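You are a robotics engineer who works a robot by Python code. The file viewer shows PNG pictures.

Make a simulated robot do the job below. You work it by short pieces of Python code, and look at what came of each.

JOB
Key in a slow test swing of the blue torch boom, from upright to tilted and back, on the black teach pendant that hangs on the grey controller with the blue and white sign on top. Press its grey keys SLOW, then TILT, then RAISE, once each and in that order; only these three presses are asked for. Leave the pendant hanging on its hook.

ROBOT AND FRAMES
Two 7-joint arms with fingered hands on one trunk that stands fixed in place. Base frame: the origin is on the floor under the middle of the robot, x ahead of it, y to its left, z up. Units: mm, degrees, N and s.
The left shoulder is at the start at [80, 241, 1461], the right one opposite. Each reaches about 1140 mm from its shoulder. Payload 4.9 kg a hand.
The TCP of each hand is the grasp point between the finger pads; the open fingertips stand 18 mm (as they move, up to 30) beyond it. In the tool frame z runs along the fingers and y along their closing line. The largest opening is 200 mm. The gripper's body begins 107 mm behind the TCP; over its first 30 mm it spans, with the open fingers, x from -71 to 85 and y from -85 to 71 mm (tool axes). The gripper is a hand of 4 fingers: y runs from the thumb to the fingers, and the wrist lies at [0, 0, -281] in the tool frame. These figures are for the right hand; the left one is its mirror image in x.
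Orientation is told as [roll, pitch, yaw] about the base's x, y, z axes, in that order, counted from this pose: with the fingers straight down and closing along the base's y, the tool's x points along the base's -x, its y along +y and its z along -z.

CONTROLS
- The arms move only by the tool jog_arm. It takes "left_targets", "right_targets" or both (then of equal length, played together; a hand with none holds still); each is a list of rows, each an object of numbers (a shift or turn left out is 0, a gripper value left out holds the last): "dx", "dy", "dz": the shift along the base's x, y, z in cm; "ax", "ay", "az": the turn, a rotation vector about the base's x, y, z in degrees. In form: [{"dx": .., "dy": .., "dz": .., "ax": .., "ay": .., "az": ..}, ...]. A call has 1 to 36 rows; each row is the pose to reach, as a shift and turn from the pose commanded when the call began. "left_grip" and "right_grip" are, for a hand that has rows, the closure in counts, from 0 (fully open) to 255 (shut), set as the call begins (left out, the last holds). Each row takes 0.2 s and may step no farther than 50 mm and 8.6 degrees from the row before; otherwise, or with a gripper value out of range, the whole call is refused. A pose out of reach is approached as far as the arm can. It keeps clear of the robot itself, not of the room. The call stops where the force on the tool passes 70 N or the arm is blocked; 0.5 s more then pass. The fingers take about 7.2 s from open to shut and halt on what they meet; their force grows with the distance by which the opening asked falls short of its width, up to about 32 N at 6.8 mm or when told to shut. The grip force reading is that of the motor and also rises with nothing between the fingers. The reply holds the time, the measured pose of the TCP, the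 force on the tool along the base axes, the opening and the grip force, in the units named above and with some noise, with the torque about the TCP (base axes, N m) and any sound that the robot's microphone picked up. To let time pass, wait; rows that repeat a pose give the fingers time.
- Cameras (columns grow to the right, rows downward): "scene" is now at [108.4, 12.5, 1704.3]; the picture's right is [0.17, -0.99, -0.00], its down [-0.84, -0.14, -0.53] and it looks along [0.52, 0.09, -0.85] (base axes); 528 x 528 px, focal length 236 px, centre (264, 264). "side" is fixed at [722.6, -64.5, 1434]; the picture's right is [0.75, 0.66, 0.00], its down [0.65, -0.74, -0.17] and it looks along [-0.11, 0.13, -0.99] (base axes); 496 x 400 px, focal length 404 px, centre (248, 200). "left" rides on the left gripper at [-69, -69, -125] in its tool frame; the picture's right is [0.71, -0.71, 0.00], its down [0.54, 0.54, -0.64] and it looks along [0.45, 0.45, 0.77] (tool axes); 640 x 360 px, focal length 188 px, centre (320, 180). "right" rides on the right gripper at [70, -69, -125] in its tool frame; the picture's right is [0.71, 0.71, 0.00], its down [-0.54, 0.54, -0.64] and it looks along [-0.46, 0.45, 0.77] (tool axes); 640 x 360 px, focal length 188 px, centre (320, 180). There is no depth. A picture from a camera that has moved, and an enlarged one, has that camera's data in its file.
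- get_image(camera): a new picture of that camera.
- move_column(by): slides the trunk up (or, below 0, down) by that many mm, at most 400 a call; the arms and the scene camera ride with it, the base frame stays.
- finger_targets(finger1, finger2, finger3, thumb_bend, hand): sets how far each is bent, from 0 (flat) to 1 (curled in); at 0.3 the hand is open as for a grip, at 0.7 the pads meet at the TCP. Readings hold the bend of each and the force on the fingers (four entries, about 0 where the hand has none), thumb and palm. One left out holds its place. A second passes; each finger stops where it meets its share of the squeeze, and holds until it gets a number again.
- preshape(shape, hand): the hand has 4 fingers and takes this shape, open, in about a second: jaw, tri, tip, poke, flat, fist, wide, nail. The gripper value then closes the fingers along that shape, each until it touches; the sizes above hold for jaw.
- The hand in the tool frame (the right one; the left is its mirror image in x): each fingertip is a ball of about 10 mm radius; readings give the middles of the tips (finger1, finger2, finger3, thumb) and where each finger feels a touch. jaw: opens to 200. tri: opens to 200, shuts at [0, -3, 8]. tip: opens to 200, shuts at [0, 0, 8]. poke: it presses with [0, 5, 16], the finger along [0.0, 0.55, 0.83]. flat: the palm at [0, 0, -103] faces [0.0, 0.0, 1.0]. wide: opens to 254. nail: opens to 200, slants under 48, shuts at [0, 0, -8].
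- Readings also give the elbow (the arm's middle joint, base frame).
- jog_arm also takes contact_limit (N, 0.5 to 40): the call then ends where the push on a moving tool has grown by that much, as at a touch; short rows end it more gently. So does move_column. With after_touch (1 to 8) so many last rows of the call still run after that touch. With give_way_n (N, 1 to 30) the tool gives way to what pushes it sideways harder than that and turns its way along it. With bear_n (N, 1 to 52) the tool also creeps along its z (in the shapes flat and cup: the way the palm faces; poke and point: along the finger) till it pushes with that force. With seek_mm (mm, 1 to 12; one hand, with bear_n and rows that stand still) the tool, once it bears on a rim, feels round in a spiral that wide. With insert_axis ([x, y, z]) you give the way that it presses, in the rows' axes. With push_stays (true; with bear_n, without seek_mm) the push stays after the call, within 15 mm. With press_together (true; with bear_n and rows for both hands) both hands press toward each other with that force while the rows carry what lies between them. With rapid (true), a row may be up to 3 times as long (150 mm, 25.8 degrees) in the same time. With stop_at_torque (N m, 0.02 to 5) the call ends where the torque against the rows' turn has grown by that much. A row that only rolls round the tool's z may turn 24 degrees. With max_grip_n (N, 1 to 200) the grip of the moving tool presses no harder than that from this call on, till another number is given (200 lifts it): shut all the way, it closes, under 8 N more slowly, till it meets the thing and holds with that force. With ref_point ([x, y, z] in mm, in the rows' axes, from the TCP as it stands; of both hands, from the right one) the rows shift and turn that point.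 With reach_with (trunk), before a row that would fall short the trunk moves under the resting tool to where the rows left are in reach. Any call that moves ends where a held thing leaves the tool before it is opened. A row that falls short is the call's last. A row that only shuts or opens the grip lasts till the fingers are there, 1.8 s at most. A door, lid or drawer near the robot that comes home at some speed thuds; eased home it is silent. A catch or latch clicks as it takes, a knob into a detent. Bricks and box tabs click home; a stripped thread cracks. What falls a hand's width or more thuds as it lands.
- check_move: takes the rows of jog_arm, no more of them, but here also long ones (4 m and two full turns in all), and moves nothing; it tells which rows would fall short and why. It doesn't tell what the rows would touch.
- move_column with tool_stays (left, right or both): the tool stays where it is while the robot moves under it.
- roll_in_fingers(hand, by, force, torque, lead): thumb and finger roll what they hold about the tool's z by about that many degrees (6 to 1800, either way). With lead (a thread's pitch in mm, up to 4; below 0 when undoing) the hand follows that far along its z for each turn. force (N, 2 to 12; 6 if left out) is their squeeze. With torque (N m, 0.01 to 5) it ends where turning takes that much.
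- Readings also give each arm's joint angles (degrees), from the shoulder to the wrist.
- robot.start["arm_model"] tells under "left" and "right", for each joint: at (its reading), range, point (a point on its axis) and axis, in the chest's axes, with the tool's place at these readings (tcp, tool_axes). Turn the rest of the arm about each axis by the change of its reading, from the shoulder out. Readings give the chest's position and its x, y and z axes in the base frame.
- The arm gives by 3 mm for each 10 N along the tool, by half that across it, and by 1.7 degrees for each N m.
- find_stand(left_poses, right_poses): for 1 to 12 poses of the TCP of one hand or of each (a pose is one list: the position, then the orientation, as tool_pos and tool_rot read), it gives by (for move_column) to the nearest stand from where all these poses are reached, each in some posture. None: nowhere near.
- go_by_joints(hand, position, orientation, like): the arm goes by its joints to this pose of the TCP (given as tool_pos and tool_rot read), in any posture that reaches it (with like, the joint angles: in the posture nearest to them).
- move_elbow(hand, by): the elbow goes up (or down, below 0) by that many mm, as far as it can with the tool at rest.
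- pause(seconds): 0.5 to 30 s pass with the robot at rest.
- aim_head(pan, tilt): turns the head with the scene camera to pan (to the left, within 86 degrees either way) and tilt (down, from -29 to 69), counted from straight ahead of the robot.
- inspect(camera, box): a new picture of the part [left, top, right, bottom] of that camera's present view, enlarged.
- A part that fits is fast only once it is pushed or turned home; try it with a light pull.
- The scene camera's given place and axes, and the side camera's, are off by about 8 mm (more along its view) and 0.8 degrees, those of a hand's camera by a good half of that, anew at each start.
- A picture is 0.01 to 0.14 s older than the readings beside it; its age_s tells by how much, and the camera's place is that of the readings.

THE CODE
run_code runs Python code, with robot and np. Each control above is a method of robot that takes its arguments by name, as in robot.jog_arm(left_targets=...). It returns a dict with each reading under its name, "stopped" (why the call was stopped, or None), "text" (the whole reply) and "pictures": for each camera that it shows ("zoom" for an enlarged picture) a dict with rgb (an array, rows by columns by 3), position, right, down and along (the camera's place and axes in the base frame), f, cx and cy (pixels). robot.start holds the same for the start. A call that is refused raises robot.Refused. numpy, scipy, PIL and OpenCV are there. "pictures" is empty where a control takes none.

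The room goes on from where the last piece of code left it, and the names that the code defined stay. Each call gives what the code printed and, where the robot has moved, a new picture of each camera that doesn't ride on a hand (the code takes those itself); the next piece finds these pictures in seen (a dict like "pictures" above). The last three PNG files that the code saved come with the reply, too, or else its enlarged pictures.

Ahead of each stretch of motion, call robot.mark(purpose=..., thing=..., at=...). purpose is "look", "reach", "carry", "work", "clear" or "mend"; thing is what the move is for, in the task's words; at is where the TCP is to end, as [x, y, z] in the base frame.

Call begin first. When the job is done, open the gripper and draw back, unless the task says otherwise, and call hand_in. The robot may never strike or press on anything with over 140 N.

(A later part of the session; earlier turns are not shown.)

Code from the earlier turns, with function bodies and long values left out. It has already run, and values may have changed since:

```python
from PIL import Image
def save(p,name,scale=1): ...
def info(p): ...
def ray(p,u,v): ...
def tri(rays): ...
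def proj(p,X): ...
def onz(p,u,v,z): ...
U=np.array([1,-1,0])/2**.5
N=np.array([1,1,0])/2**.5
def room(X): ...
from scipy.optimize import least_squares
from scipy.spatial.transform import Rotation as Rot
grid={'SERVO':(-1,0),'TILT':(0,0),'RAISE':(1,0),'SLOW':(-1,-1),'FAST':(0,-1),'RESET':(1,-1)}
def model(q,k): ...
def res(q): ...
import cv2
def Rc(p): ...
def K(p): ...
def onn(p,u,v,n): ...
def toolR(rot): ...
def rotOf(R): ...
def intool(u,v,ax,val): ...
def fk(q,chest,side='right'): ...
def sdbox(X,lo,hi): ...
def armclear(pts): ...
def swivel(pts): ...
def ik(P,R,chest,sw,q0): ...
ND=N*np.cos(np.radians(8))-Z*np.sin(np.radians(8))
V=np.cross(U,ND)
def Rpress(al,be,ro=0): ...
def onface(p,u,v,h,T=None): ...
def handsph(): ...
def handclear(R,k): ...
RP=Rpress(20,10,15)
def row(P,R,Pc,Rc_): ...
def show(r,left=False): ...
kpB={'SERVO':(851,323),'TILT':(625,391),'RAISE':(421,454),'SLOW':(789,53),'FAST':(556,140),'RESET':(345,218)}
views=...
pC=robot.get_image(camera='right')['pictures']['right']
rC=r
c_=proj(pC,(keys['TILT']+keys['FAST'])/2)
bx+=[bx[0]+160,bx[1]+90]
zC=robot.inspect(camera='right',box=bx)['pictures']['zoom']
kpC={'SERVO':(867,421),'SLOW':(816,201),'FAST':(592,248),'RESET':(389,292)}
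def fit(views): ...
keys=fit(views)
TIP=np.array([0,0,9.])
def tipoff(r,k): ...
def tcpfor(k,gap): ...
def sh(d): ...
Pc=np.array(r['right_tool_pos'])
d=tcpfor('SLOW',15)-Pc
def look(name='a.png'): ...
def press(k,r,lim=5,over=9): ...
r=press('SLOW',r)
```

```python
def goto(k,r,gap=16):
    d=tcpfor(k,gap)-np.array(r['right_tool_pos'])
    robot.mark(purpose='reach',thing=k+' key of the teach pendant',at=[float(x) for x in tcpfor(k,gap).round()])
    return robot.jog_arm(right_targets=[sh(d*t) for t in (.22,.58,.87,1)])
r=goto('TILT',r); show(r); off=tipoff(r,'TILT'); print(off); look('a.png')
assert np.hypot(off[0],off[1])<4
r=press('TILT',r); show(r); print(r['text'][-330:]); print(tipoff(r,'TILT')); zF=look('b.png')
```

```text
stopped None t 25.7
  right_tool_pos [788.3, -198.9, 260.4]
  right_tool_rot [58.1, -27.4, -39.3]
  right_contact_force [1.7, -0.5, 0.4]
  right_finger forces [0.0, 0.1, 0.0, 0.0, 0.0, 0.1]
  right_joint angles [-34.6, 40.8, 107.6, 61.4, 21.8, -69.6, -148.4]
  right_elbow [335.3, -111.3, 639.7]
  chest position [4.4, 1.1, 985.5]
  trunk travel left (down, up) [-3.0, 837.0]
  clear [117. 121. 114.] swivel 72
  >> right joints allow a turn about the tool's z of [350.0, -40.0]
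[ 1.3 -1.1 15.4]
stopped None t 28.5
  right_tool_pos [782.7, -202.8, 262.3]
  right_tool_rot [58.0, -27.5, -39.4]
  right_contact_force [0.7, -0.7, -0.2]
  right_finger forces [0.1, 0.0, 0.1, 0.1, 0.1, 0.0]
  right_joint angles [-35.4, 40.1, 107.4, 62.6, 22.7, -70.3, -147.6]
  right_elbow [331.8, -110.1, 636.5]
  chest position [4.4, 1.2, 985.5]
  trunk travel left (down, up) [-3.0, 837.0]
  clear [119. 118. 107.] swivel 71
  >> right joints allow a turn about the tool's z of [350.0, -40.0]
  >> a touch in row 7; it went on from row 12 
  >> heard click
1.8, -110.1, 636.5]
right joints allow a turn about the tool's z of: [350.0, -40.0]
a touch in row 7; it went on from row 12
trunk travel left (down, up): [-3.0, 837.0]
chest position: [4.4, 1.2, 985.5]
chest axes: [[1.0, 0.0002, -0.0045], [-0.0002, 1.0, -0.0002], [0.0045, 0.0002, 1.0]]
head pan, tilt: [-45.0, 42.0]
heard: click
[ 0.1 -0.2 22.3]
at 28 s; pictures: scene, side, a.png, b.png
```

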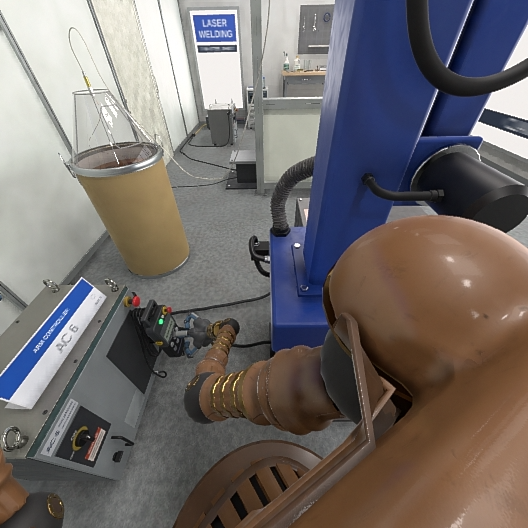

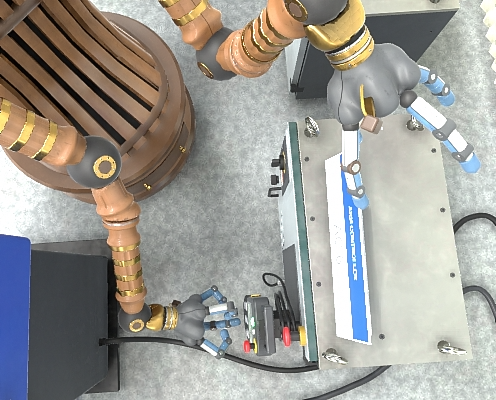

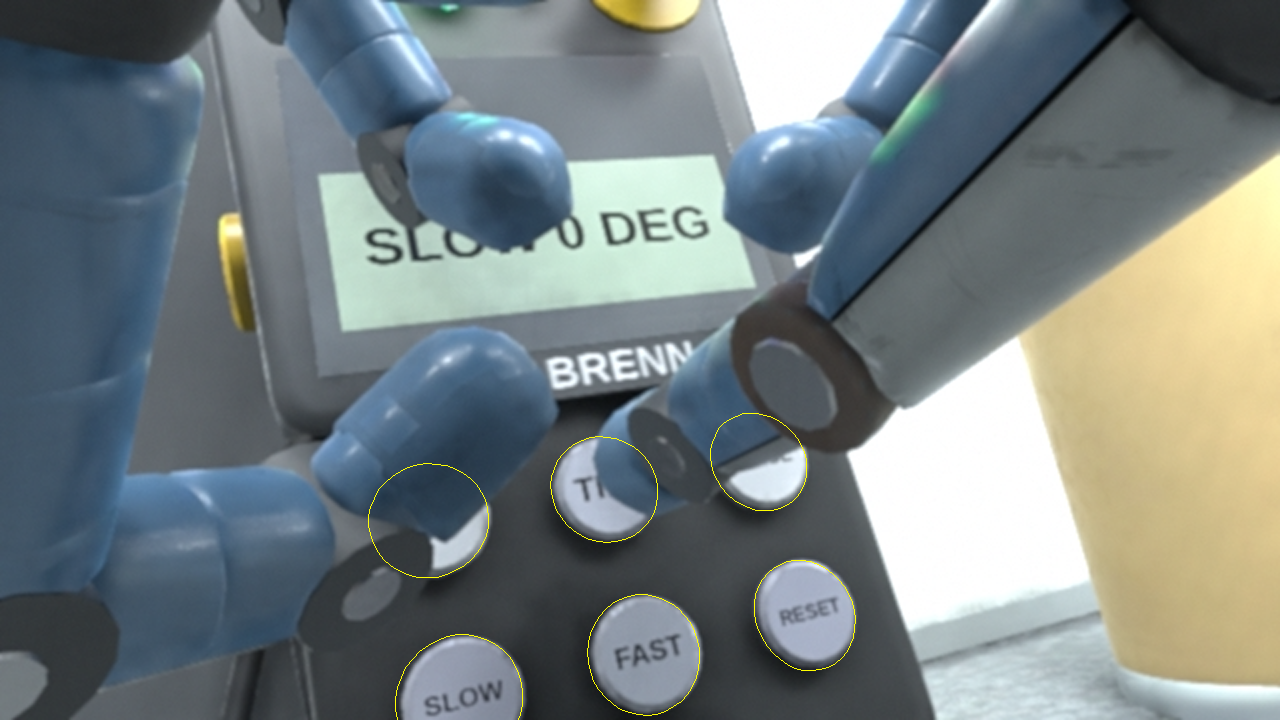

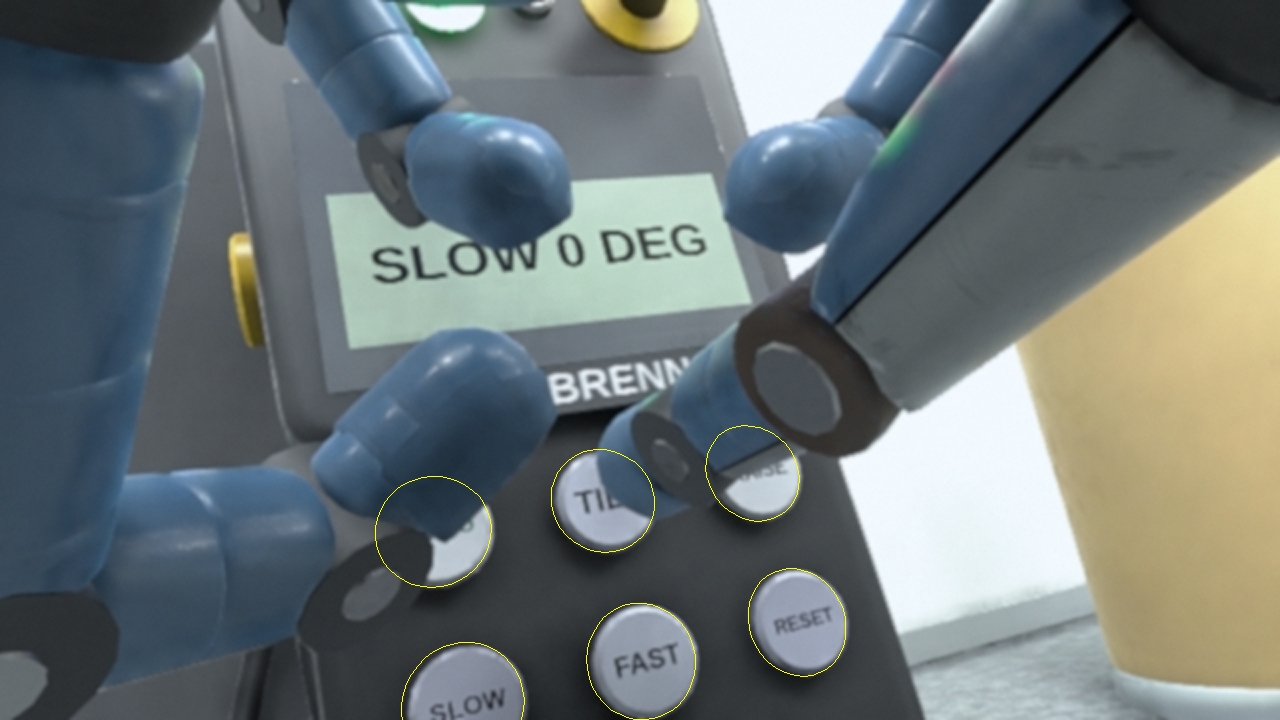

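```python
r=robot.pause(seconds=2); show(r); look('a.png')
```

```text
stopped None t 30.5
  right_tool_pos [782.7, -202.9, 262.3]
  right_tool_rot [58.0, -27.5, -39.4]
  right_contact_force [0.1, -0.2, -0.4]
  right_finger forces [0.1, 0.0, 0.0, 0.0, 0.1, 0.0]
  right_joint angles [-35.4, 40.1, 107.3, 62.6, 22.7, -70.3, -147.7]
  right_elbow [331.8, -110.1, 636.5]
  chest position [4.4, 1.1, 985.5]
  trunk travel left (down, up) [-3.0, 837.0]
  clear [119. 118. 108.] swivel 71
  >> left_mean force [-0.14, 0.17, 0.07]
  >> right_mean force [-0.06, -0.06, -0.06]
at 30 s; pictures: scene, side, a.png
```

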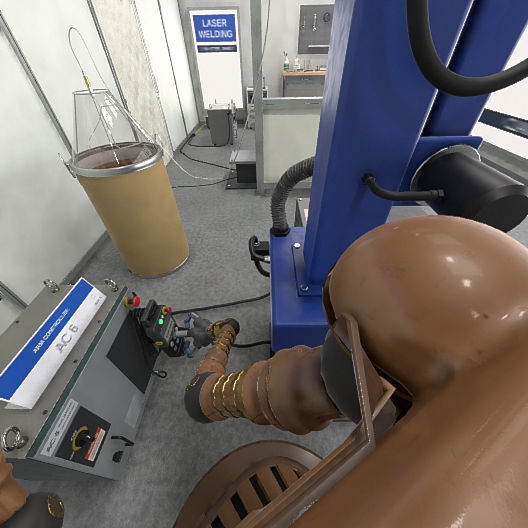

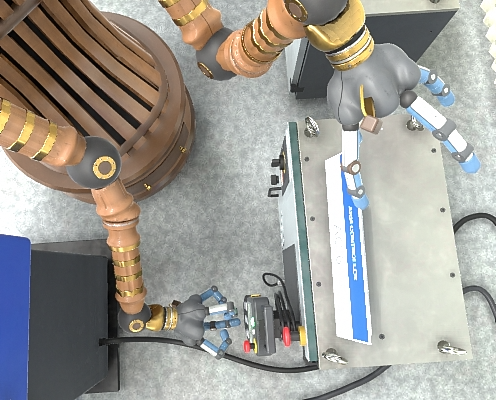

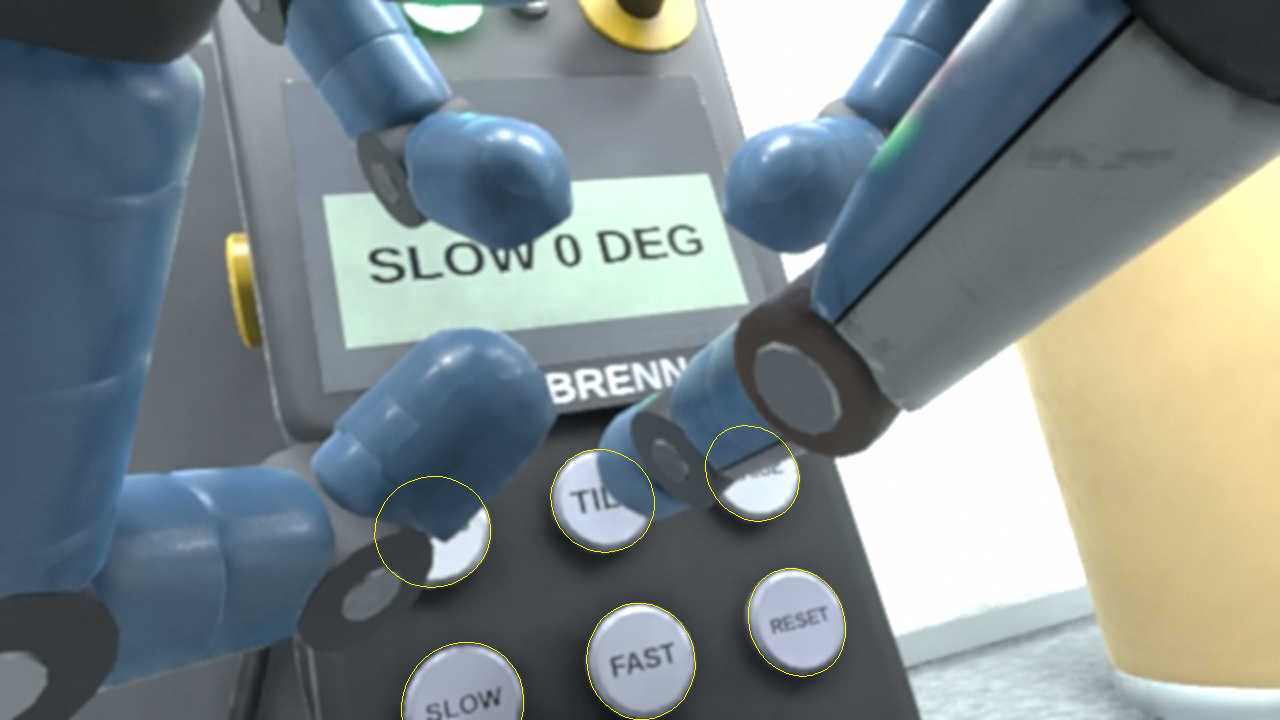

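```python
sT=seen['scene']
b1=robot.inspect(camera='scene',box=[300,0,528,228])['pictures']['zoom']; save(b1,'a.png',2)
b2=robot.inspect(camera='scene',box=[120,280,210,370])['pictures']['zoom']; save(b2,'b.png',2)
b3=robot.get_image(camera='right')['pictures']['right']; Image.fromarray(b3['rgb'][::-1,::-1]).resize((1280,720),Image.LANCZOS).save('c.png')
b4=robot.inspect(camera='scene',box=[420,0,528,108])['pictures']['zoom']
```

```text
at 30 s; pictures: a.png, b.png, c.png
```

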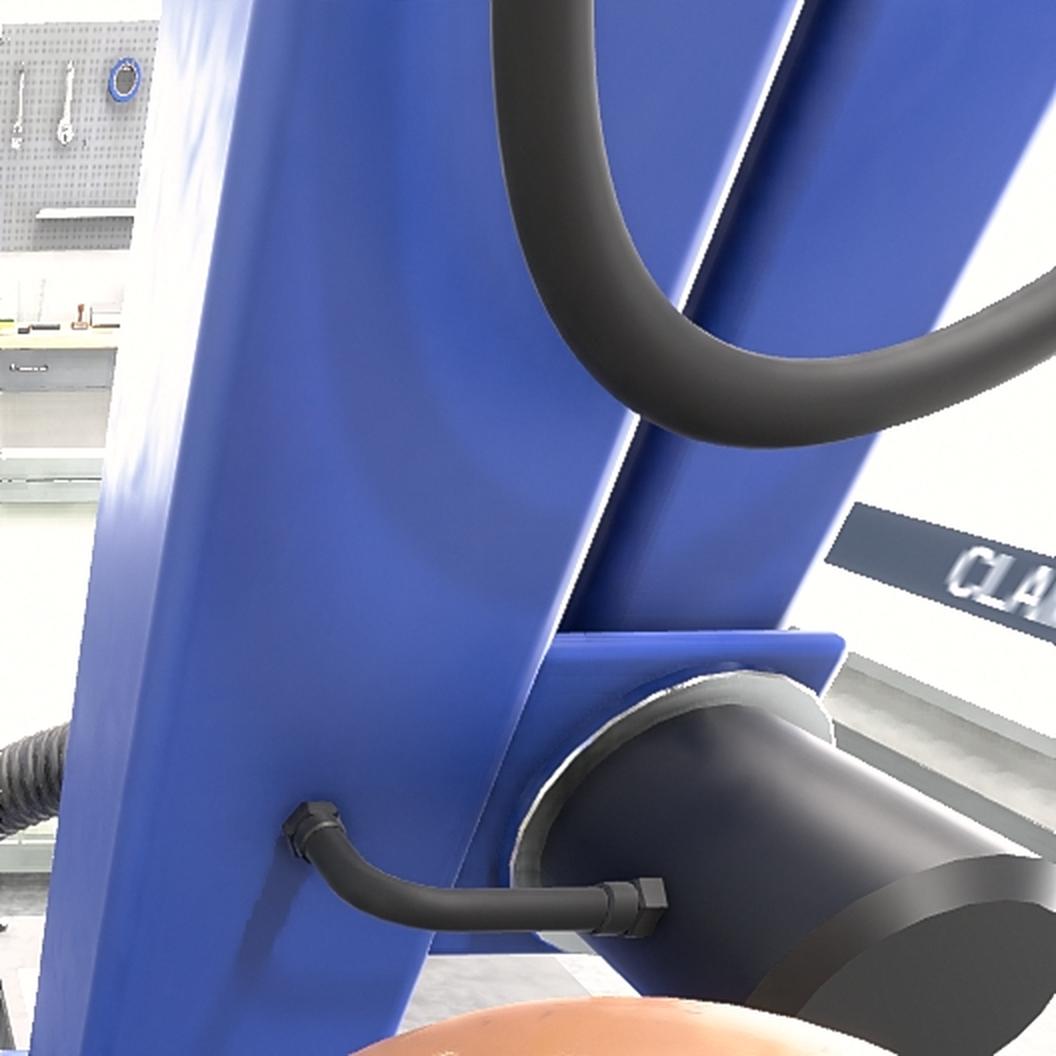

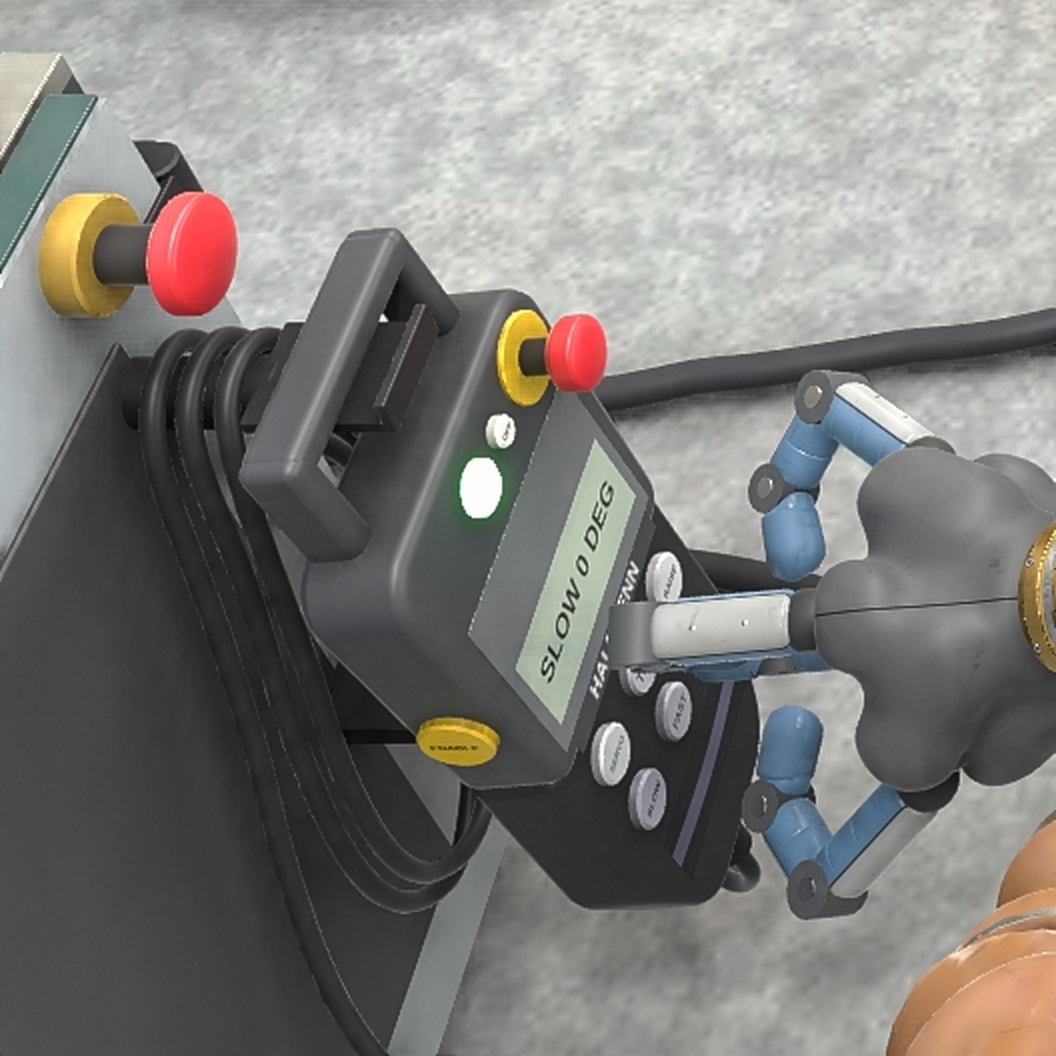

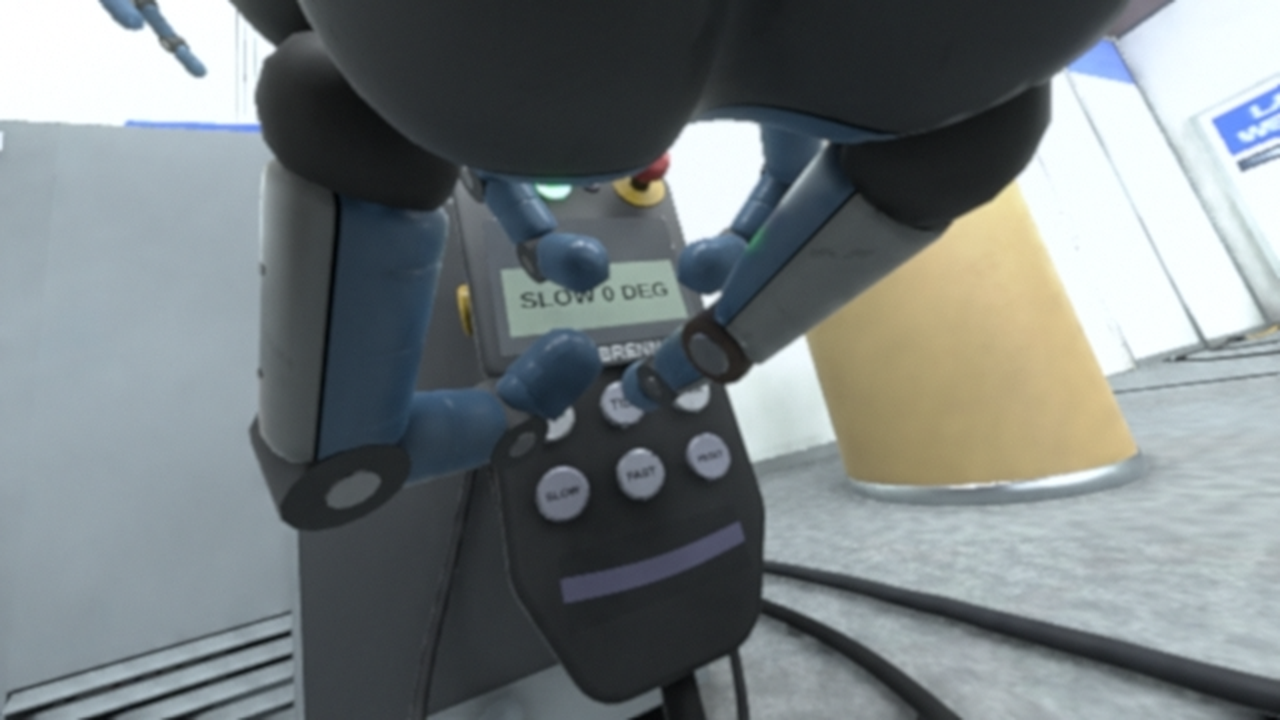

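```python
r=goto('RAISE',r); show(r); off=tipoff(r,'RAISE'); print(off); look('a.png')
assert np.hypot(off[0],off[1])<4
r=press('RAISE',r); show(r); print(tipoff(r,'RAISE')); zG=look('b.png')
```

```text
stopped None t 31.7
  right_tool_pos [813.9, -222.9, 259.9]
  right_tool_rot [58.3, -27.5, -39.4]
  right_contact_force [-0.4, 0.3, 0.4]
  right_finger forces [0.0, 0.1, 0.0, 0.0, 0.1, 0.1]
  right_joint angles [-26.7, 40.7, 101.4, 54.7, 20.9, -67.8, -148.3]
  right_elbow [349.7, -148.7, 642.7]
  chest position [4.5, 1.0, 985.5]
  trunk travel left (down, up) [-3.0, 837.0]
  clear [ 87. 101. 115.] swivel 71
  >> right joints allow a turn about the tool's z of [350.0, -30.0]
[-1.5 -1.4 14.1]
stopped None t 35.1
  right_tool_pos [809.5, -226.8, 262.2]
  right_tool_rot [58.1, -27.5, -39.5]
  right_contact_force [-0.9, -0.3, 0.5]
  right_finger forces [0.0, 0.0, 0.0, 0.0, 0.0, 0.0]
  right_joint angles [-27.3, 40.8, 102.3, 56.2, 20.7, -68.8, -148.2]
  right_elbow [351.1, -144.2, 641.8]
  chest position [4.5, 1.0, 985.1]
  trunk travel left (down, up) [-3.0, 837.0]
  clear [ 89. 102. 109.] swivel 71
  >> right joints allow a turn about the tool's z of [350.0, -30.0]
  >> a touch in row 10; it went on from row 12 
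  >> heard click
[-1.9  0.1 20.3]
at 35 s; pictures: scene, side, a.png, b.png
```

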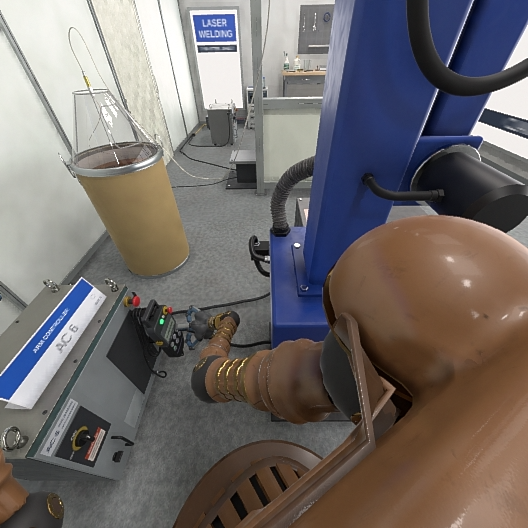

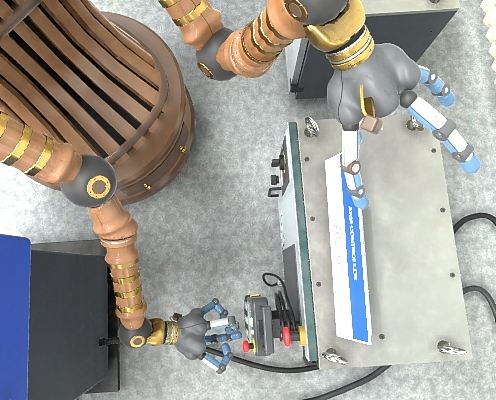

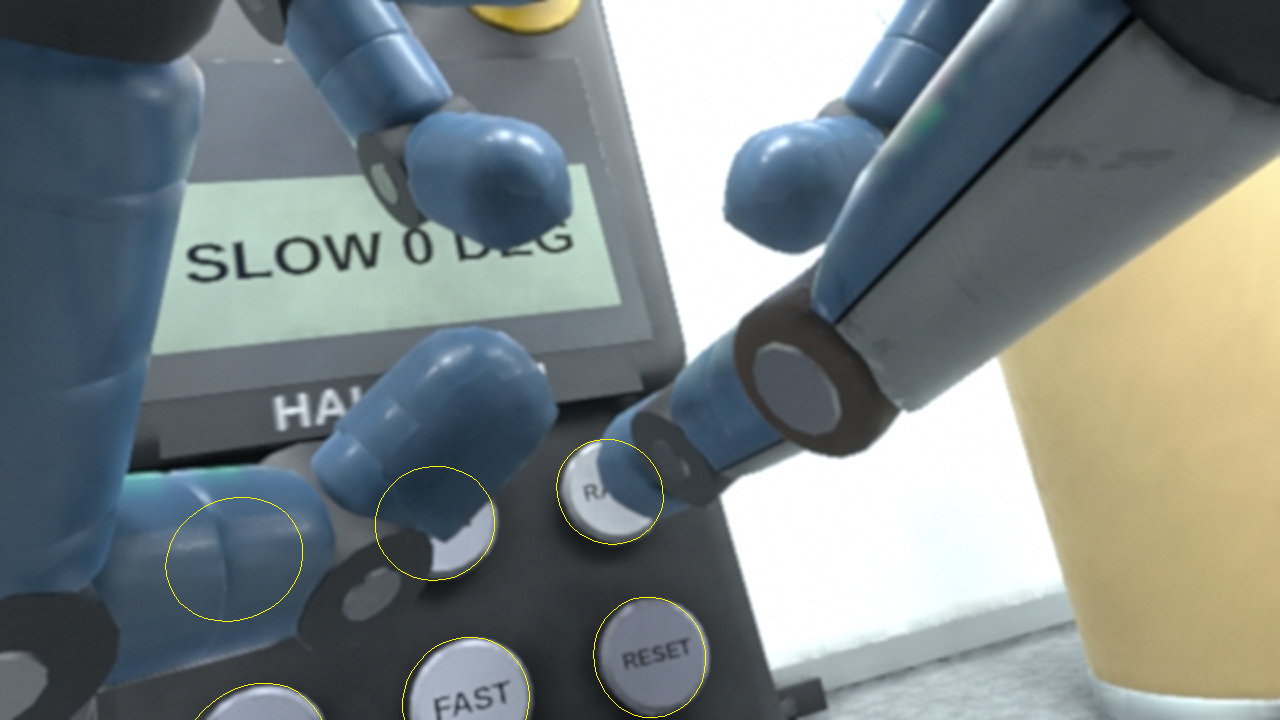

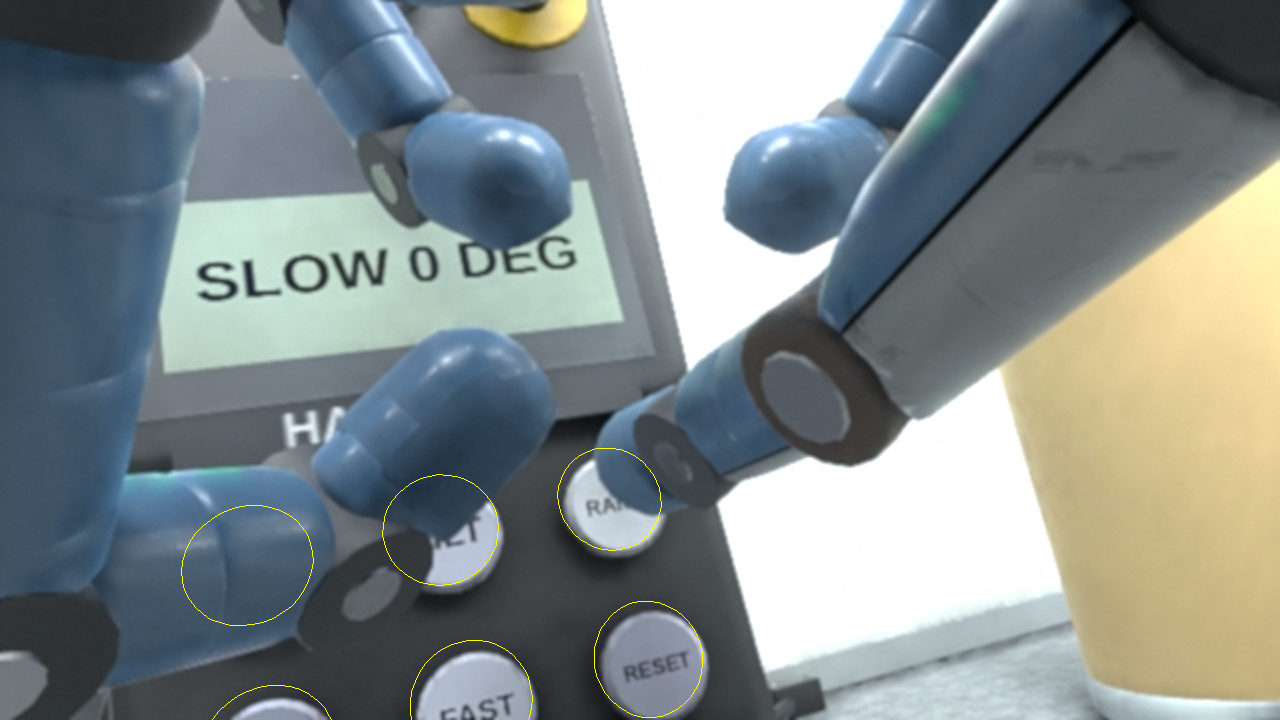

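```python
Pc=np.array(r['right_tool_pos']); G=np.array([738,-218,280.]); d=G-Pc
robot.mark(purpose='clear',thing='teach pendant',at=[738,-218,630])
rows=[sh(d*t-ND*12*4*t*(1-t)) for t in (.15,.42,.7,.9,1)]
r=robot.jog_arm(right_targets=rows); show(r)
ch=np.array(r['chest position']); cl=min(armclear(fk(r['right_joint angles'],ch+[0,0,h])[2]).min() for h in range(0,351,25)); print('min clear on the way up',cl)
assert r['stopped'] is None and cl>40
look('a.png')
r=robot.move_column(by=350); show(r,True)
assert r['stopped'] is None
r=robot.preshape(shape='jaw',hand='right'); show(r); print(r['right_grip_width'])
s2=robot.get_image(camera='scene')['pictures']['scene']; c_=proj(s2,keys['TILT']+V*70)
save(robot.inspect(camera='scene',box=[int(c_[0]-38),int(c_[1]-38),int(c_[0]+38),int(c_[1]+38)])['pictures']['zoom'],'b.png',2)
save(robot.inspect(camera='side',box=[225,275,325,375])['pictures']['zoom'],'c.png')
```

```text
stopped None t 36.6
  right_tool_pos [740.6, -219.9, 279.5]
  right_tool_rot [58.1, -27.5, -39.5]
  right_contact_force [-0.3, -0.6, -0.3]
  right_finger forces [0.0, 0.0, 0.0, 0.0, 0.0, 0.0]
  right_joint angles [-42.5, 38.9, 112.3, 73.4, 24.8, -76.8, -145.2]
  right_elbow [306.9, -86.4, 626.7]
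  chest position [4.2, 1.1, 985.4]
  trunk travel left (down, up) [-3.0, 837.0]
  clear [142. 111.  66.] swivel 67
  >> right joints allow a turn about the tool's z of [350.0, -50.0]
min clear on the way up 65.64149437755707
stopped None t 41.5
  right_tool_pos [738.6, -218.0, 630.0]
  right_tool_rot [58.1, -27.5, -39.5]
  right_contact_force [0.3, -0.6, -0.1]
  right_finger forces [0.0, 0.0, 0.0, 0.0, 0.0, 0.0]
  right_joint angles [-42.5, 39.1, 112.7, 73.6, 24.5, -77.2, -145.4]
  right_elbow [304.5, -87.9, 977.4]
  chest position [4.9, 0.7, 1335.4]
  trunk travel left (down, up) [-353.0, 487.0]
  left_tool_pos [778.0, 240.6, 1179.4]
  left_joint angles [-0.3, 35.2, 0.1, 123.8, -0.3, -108.9, 90.0]
  left_elbow [371.1, 242.1, 993.5]
  clear [316. 217.  95.] swivel 67
stopped None t 42.4
  right_tool_pos [738.4, -218.2, 630.3]
  right_tool_rot [58.1, -27.5, -39.5]
  right_contact_force [-1.1, 0.9, -0.3]
  right_finger forces [0.0, 0.1, 0.1, 0.0, 0.0, 0.0]
  right_joint angles [-42.5, 39.1, 112.7, 73.7, 24.5, -77.2, -145.4]
  right_elbow [304.5, -87.9, 977.4]
  chest position [4.8, 0.6, 1335.4]
  trunk travel left (down, up) [-353.0, 487.0]
  clear [316. 217.  95.] swivel 67
188.3
at 43 s; pictures: scene, side, a.png, b.png, c.png
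```

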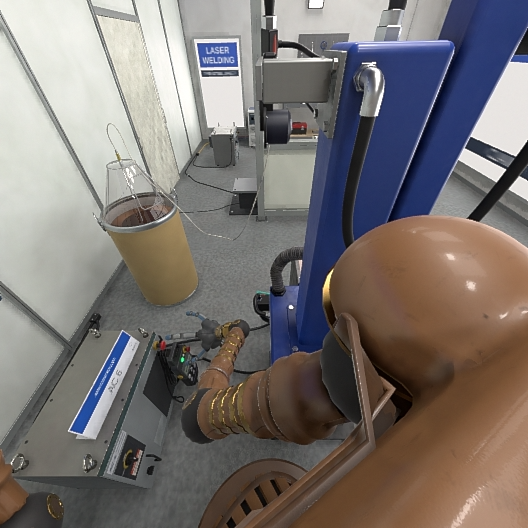

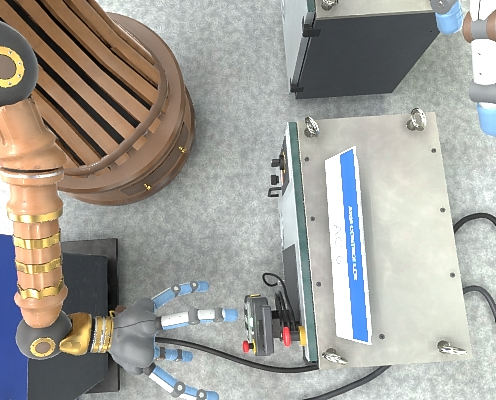

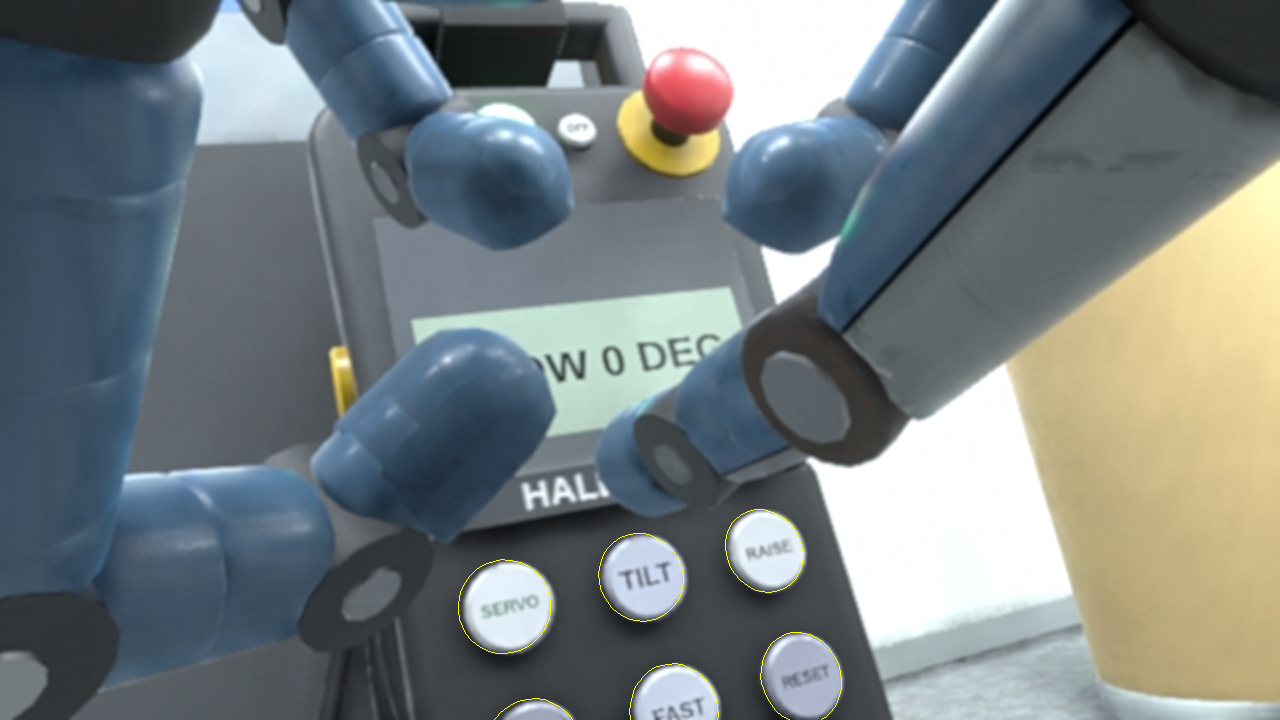

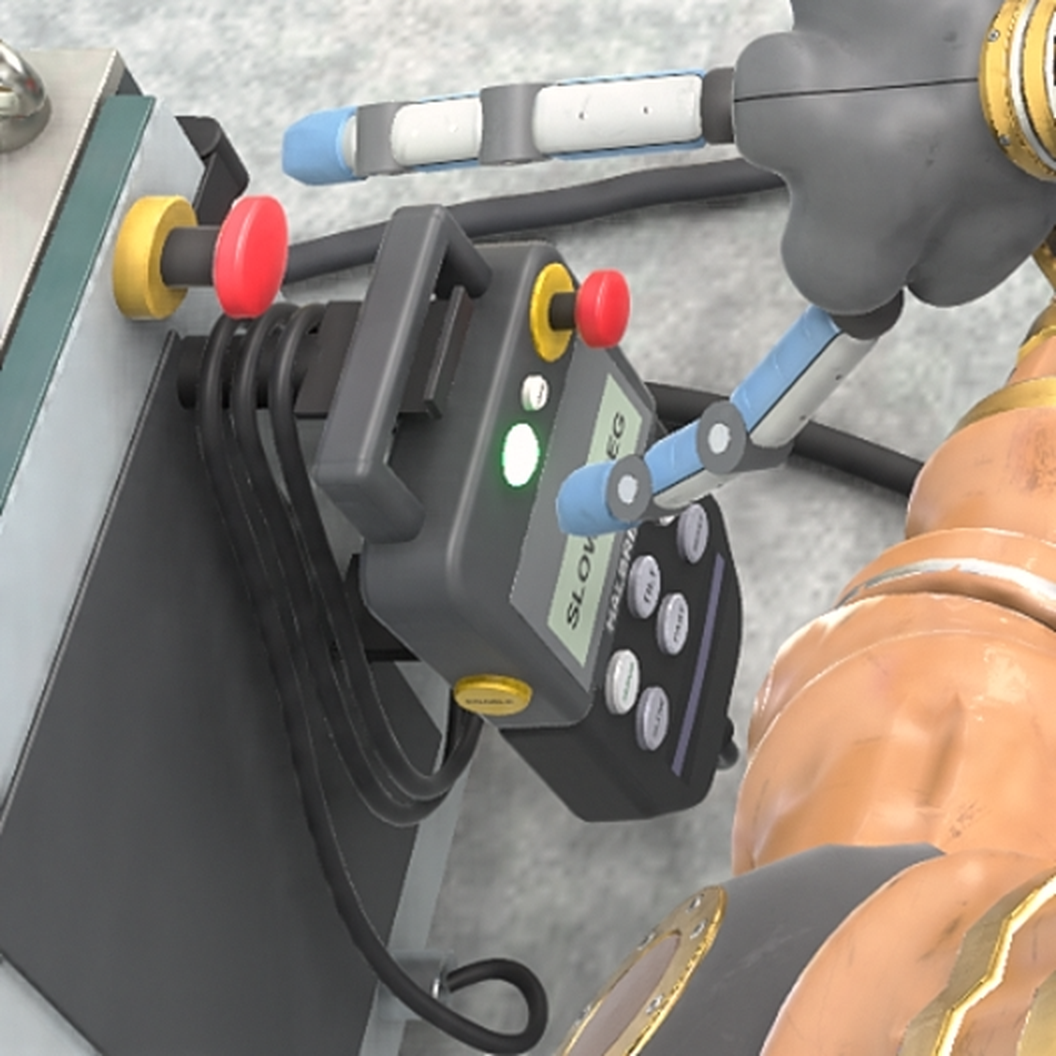

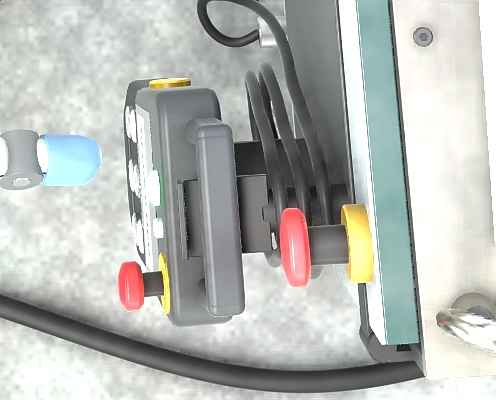

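Request:
hand_in()

```text
Handed in.
```

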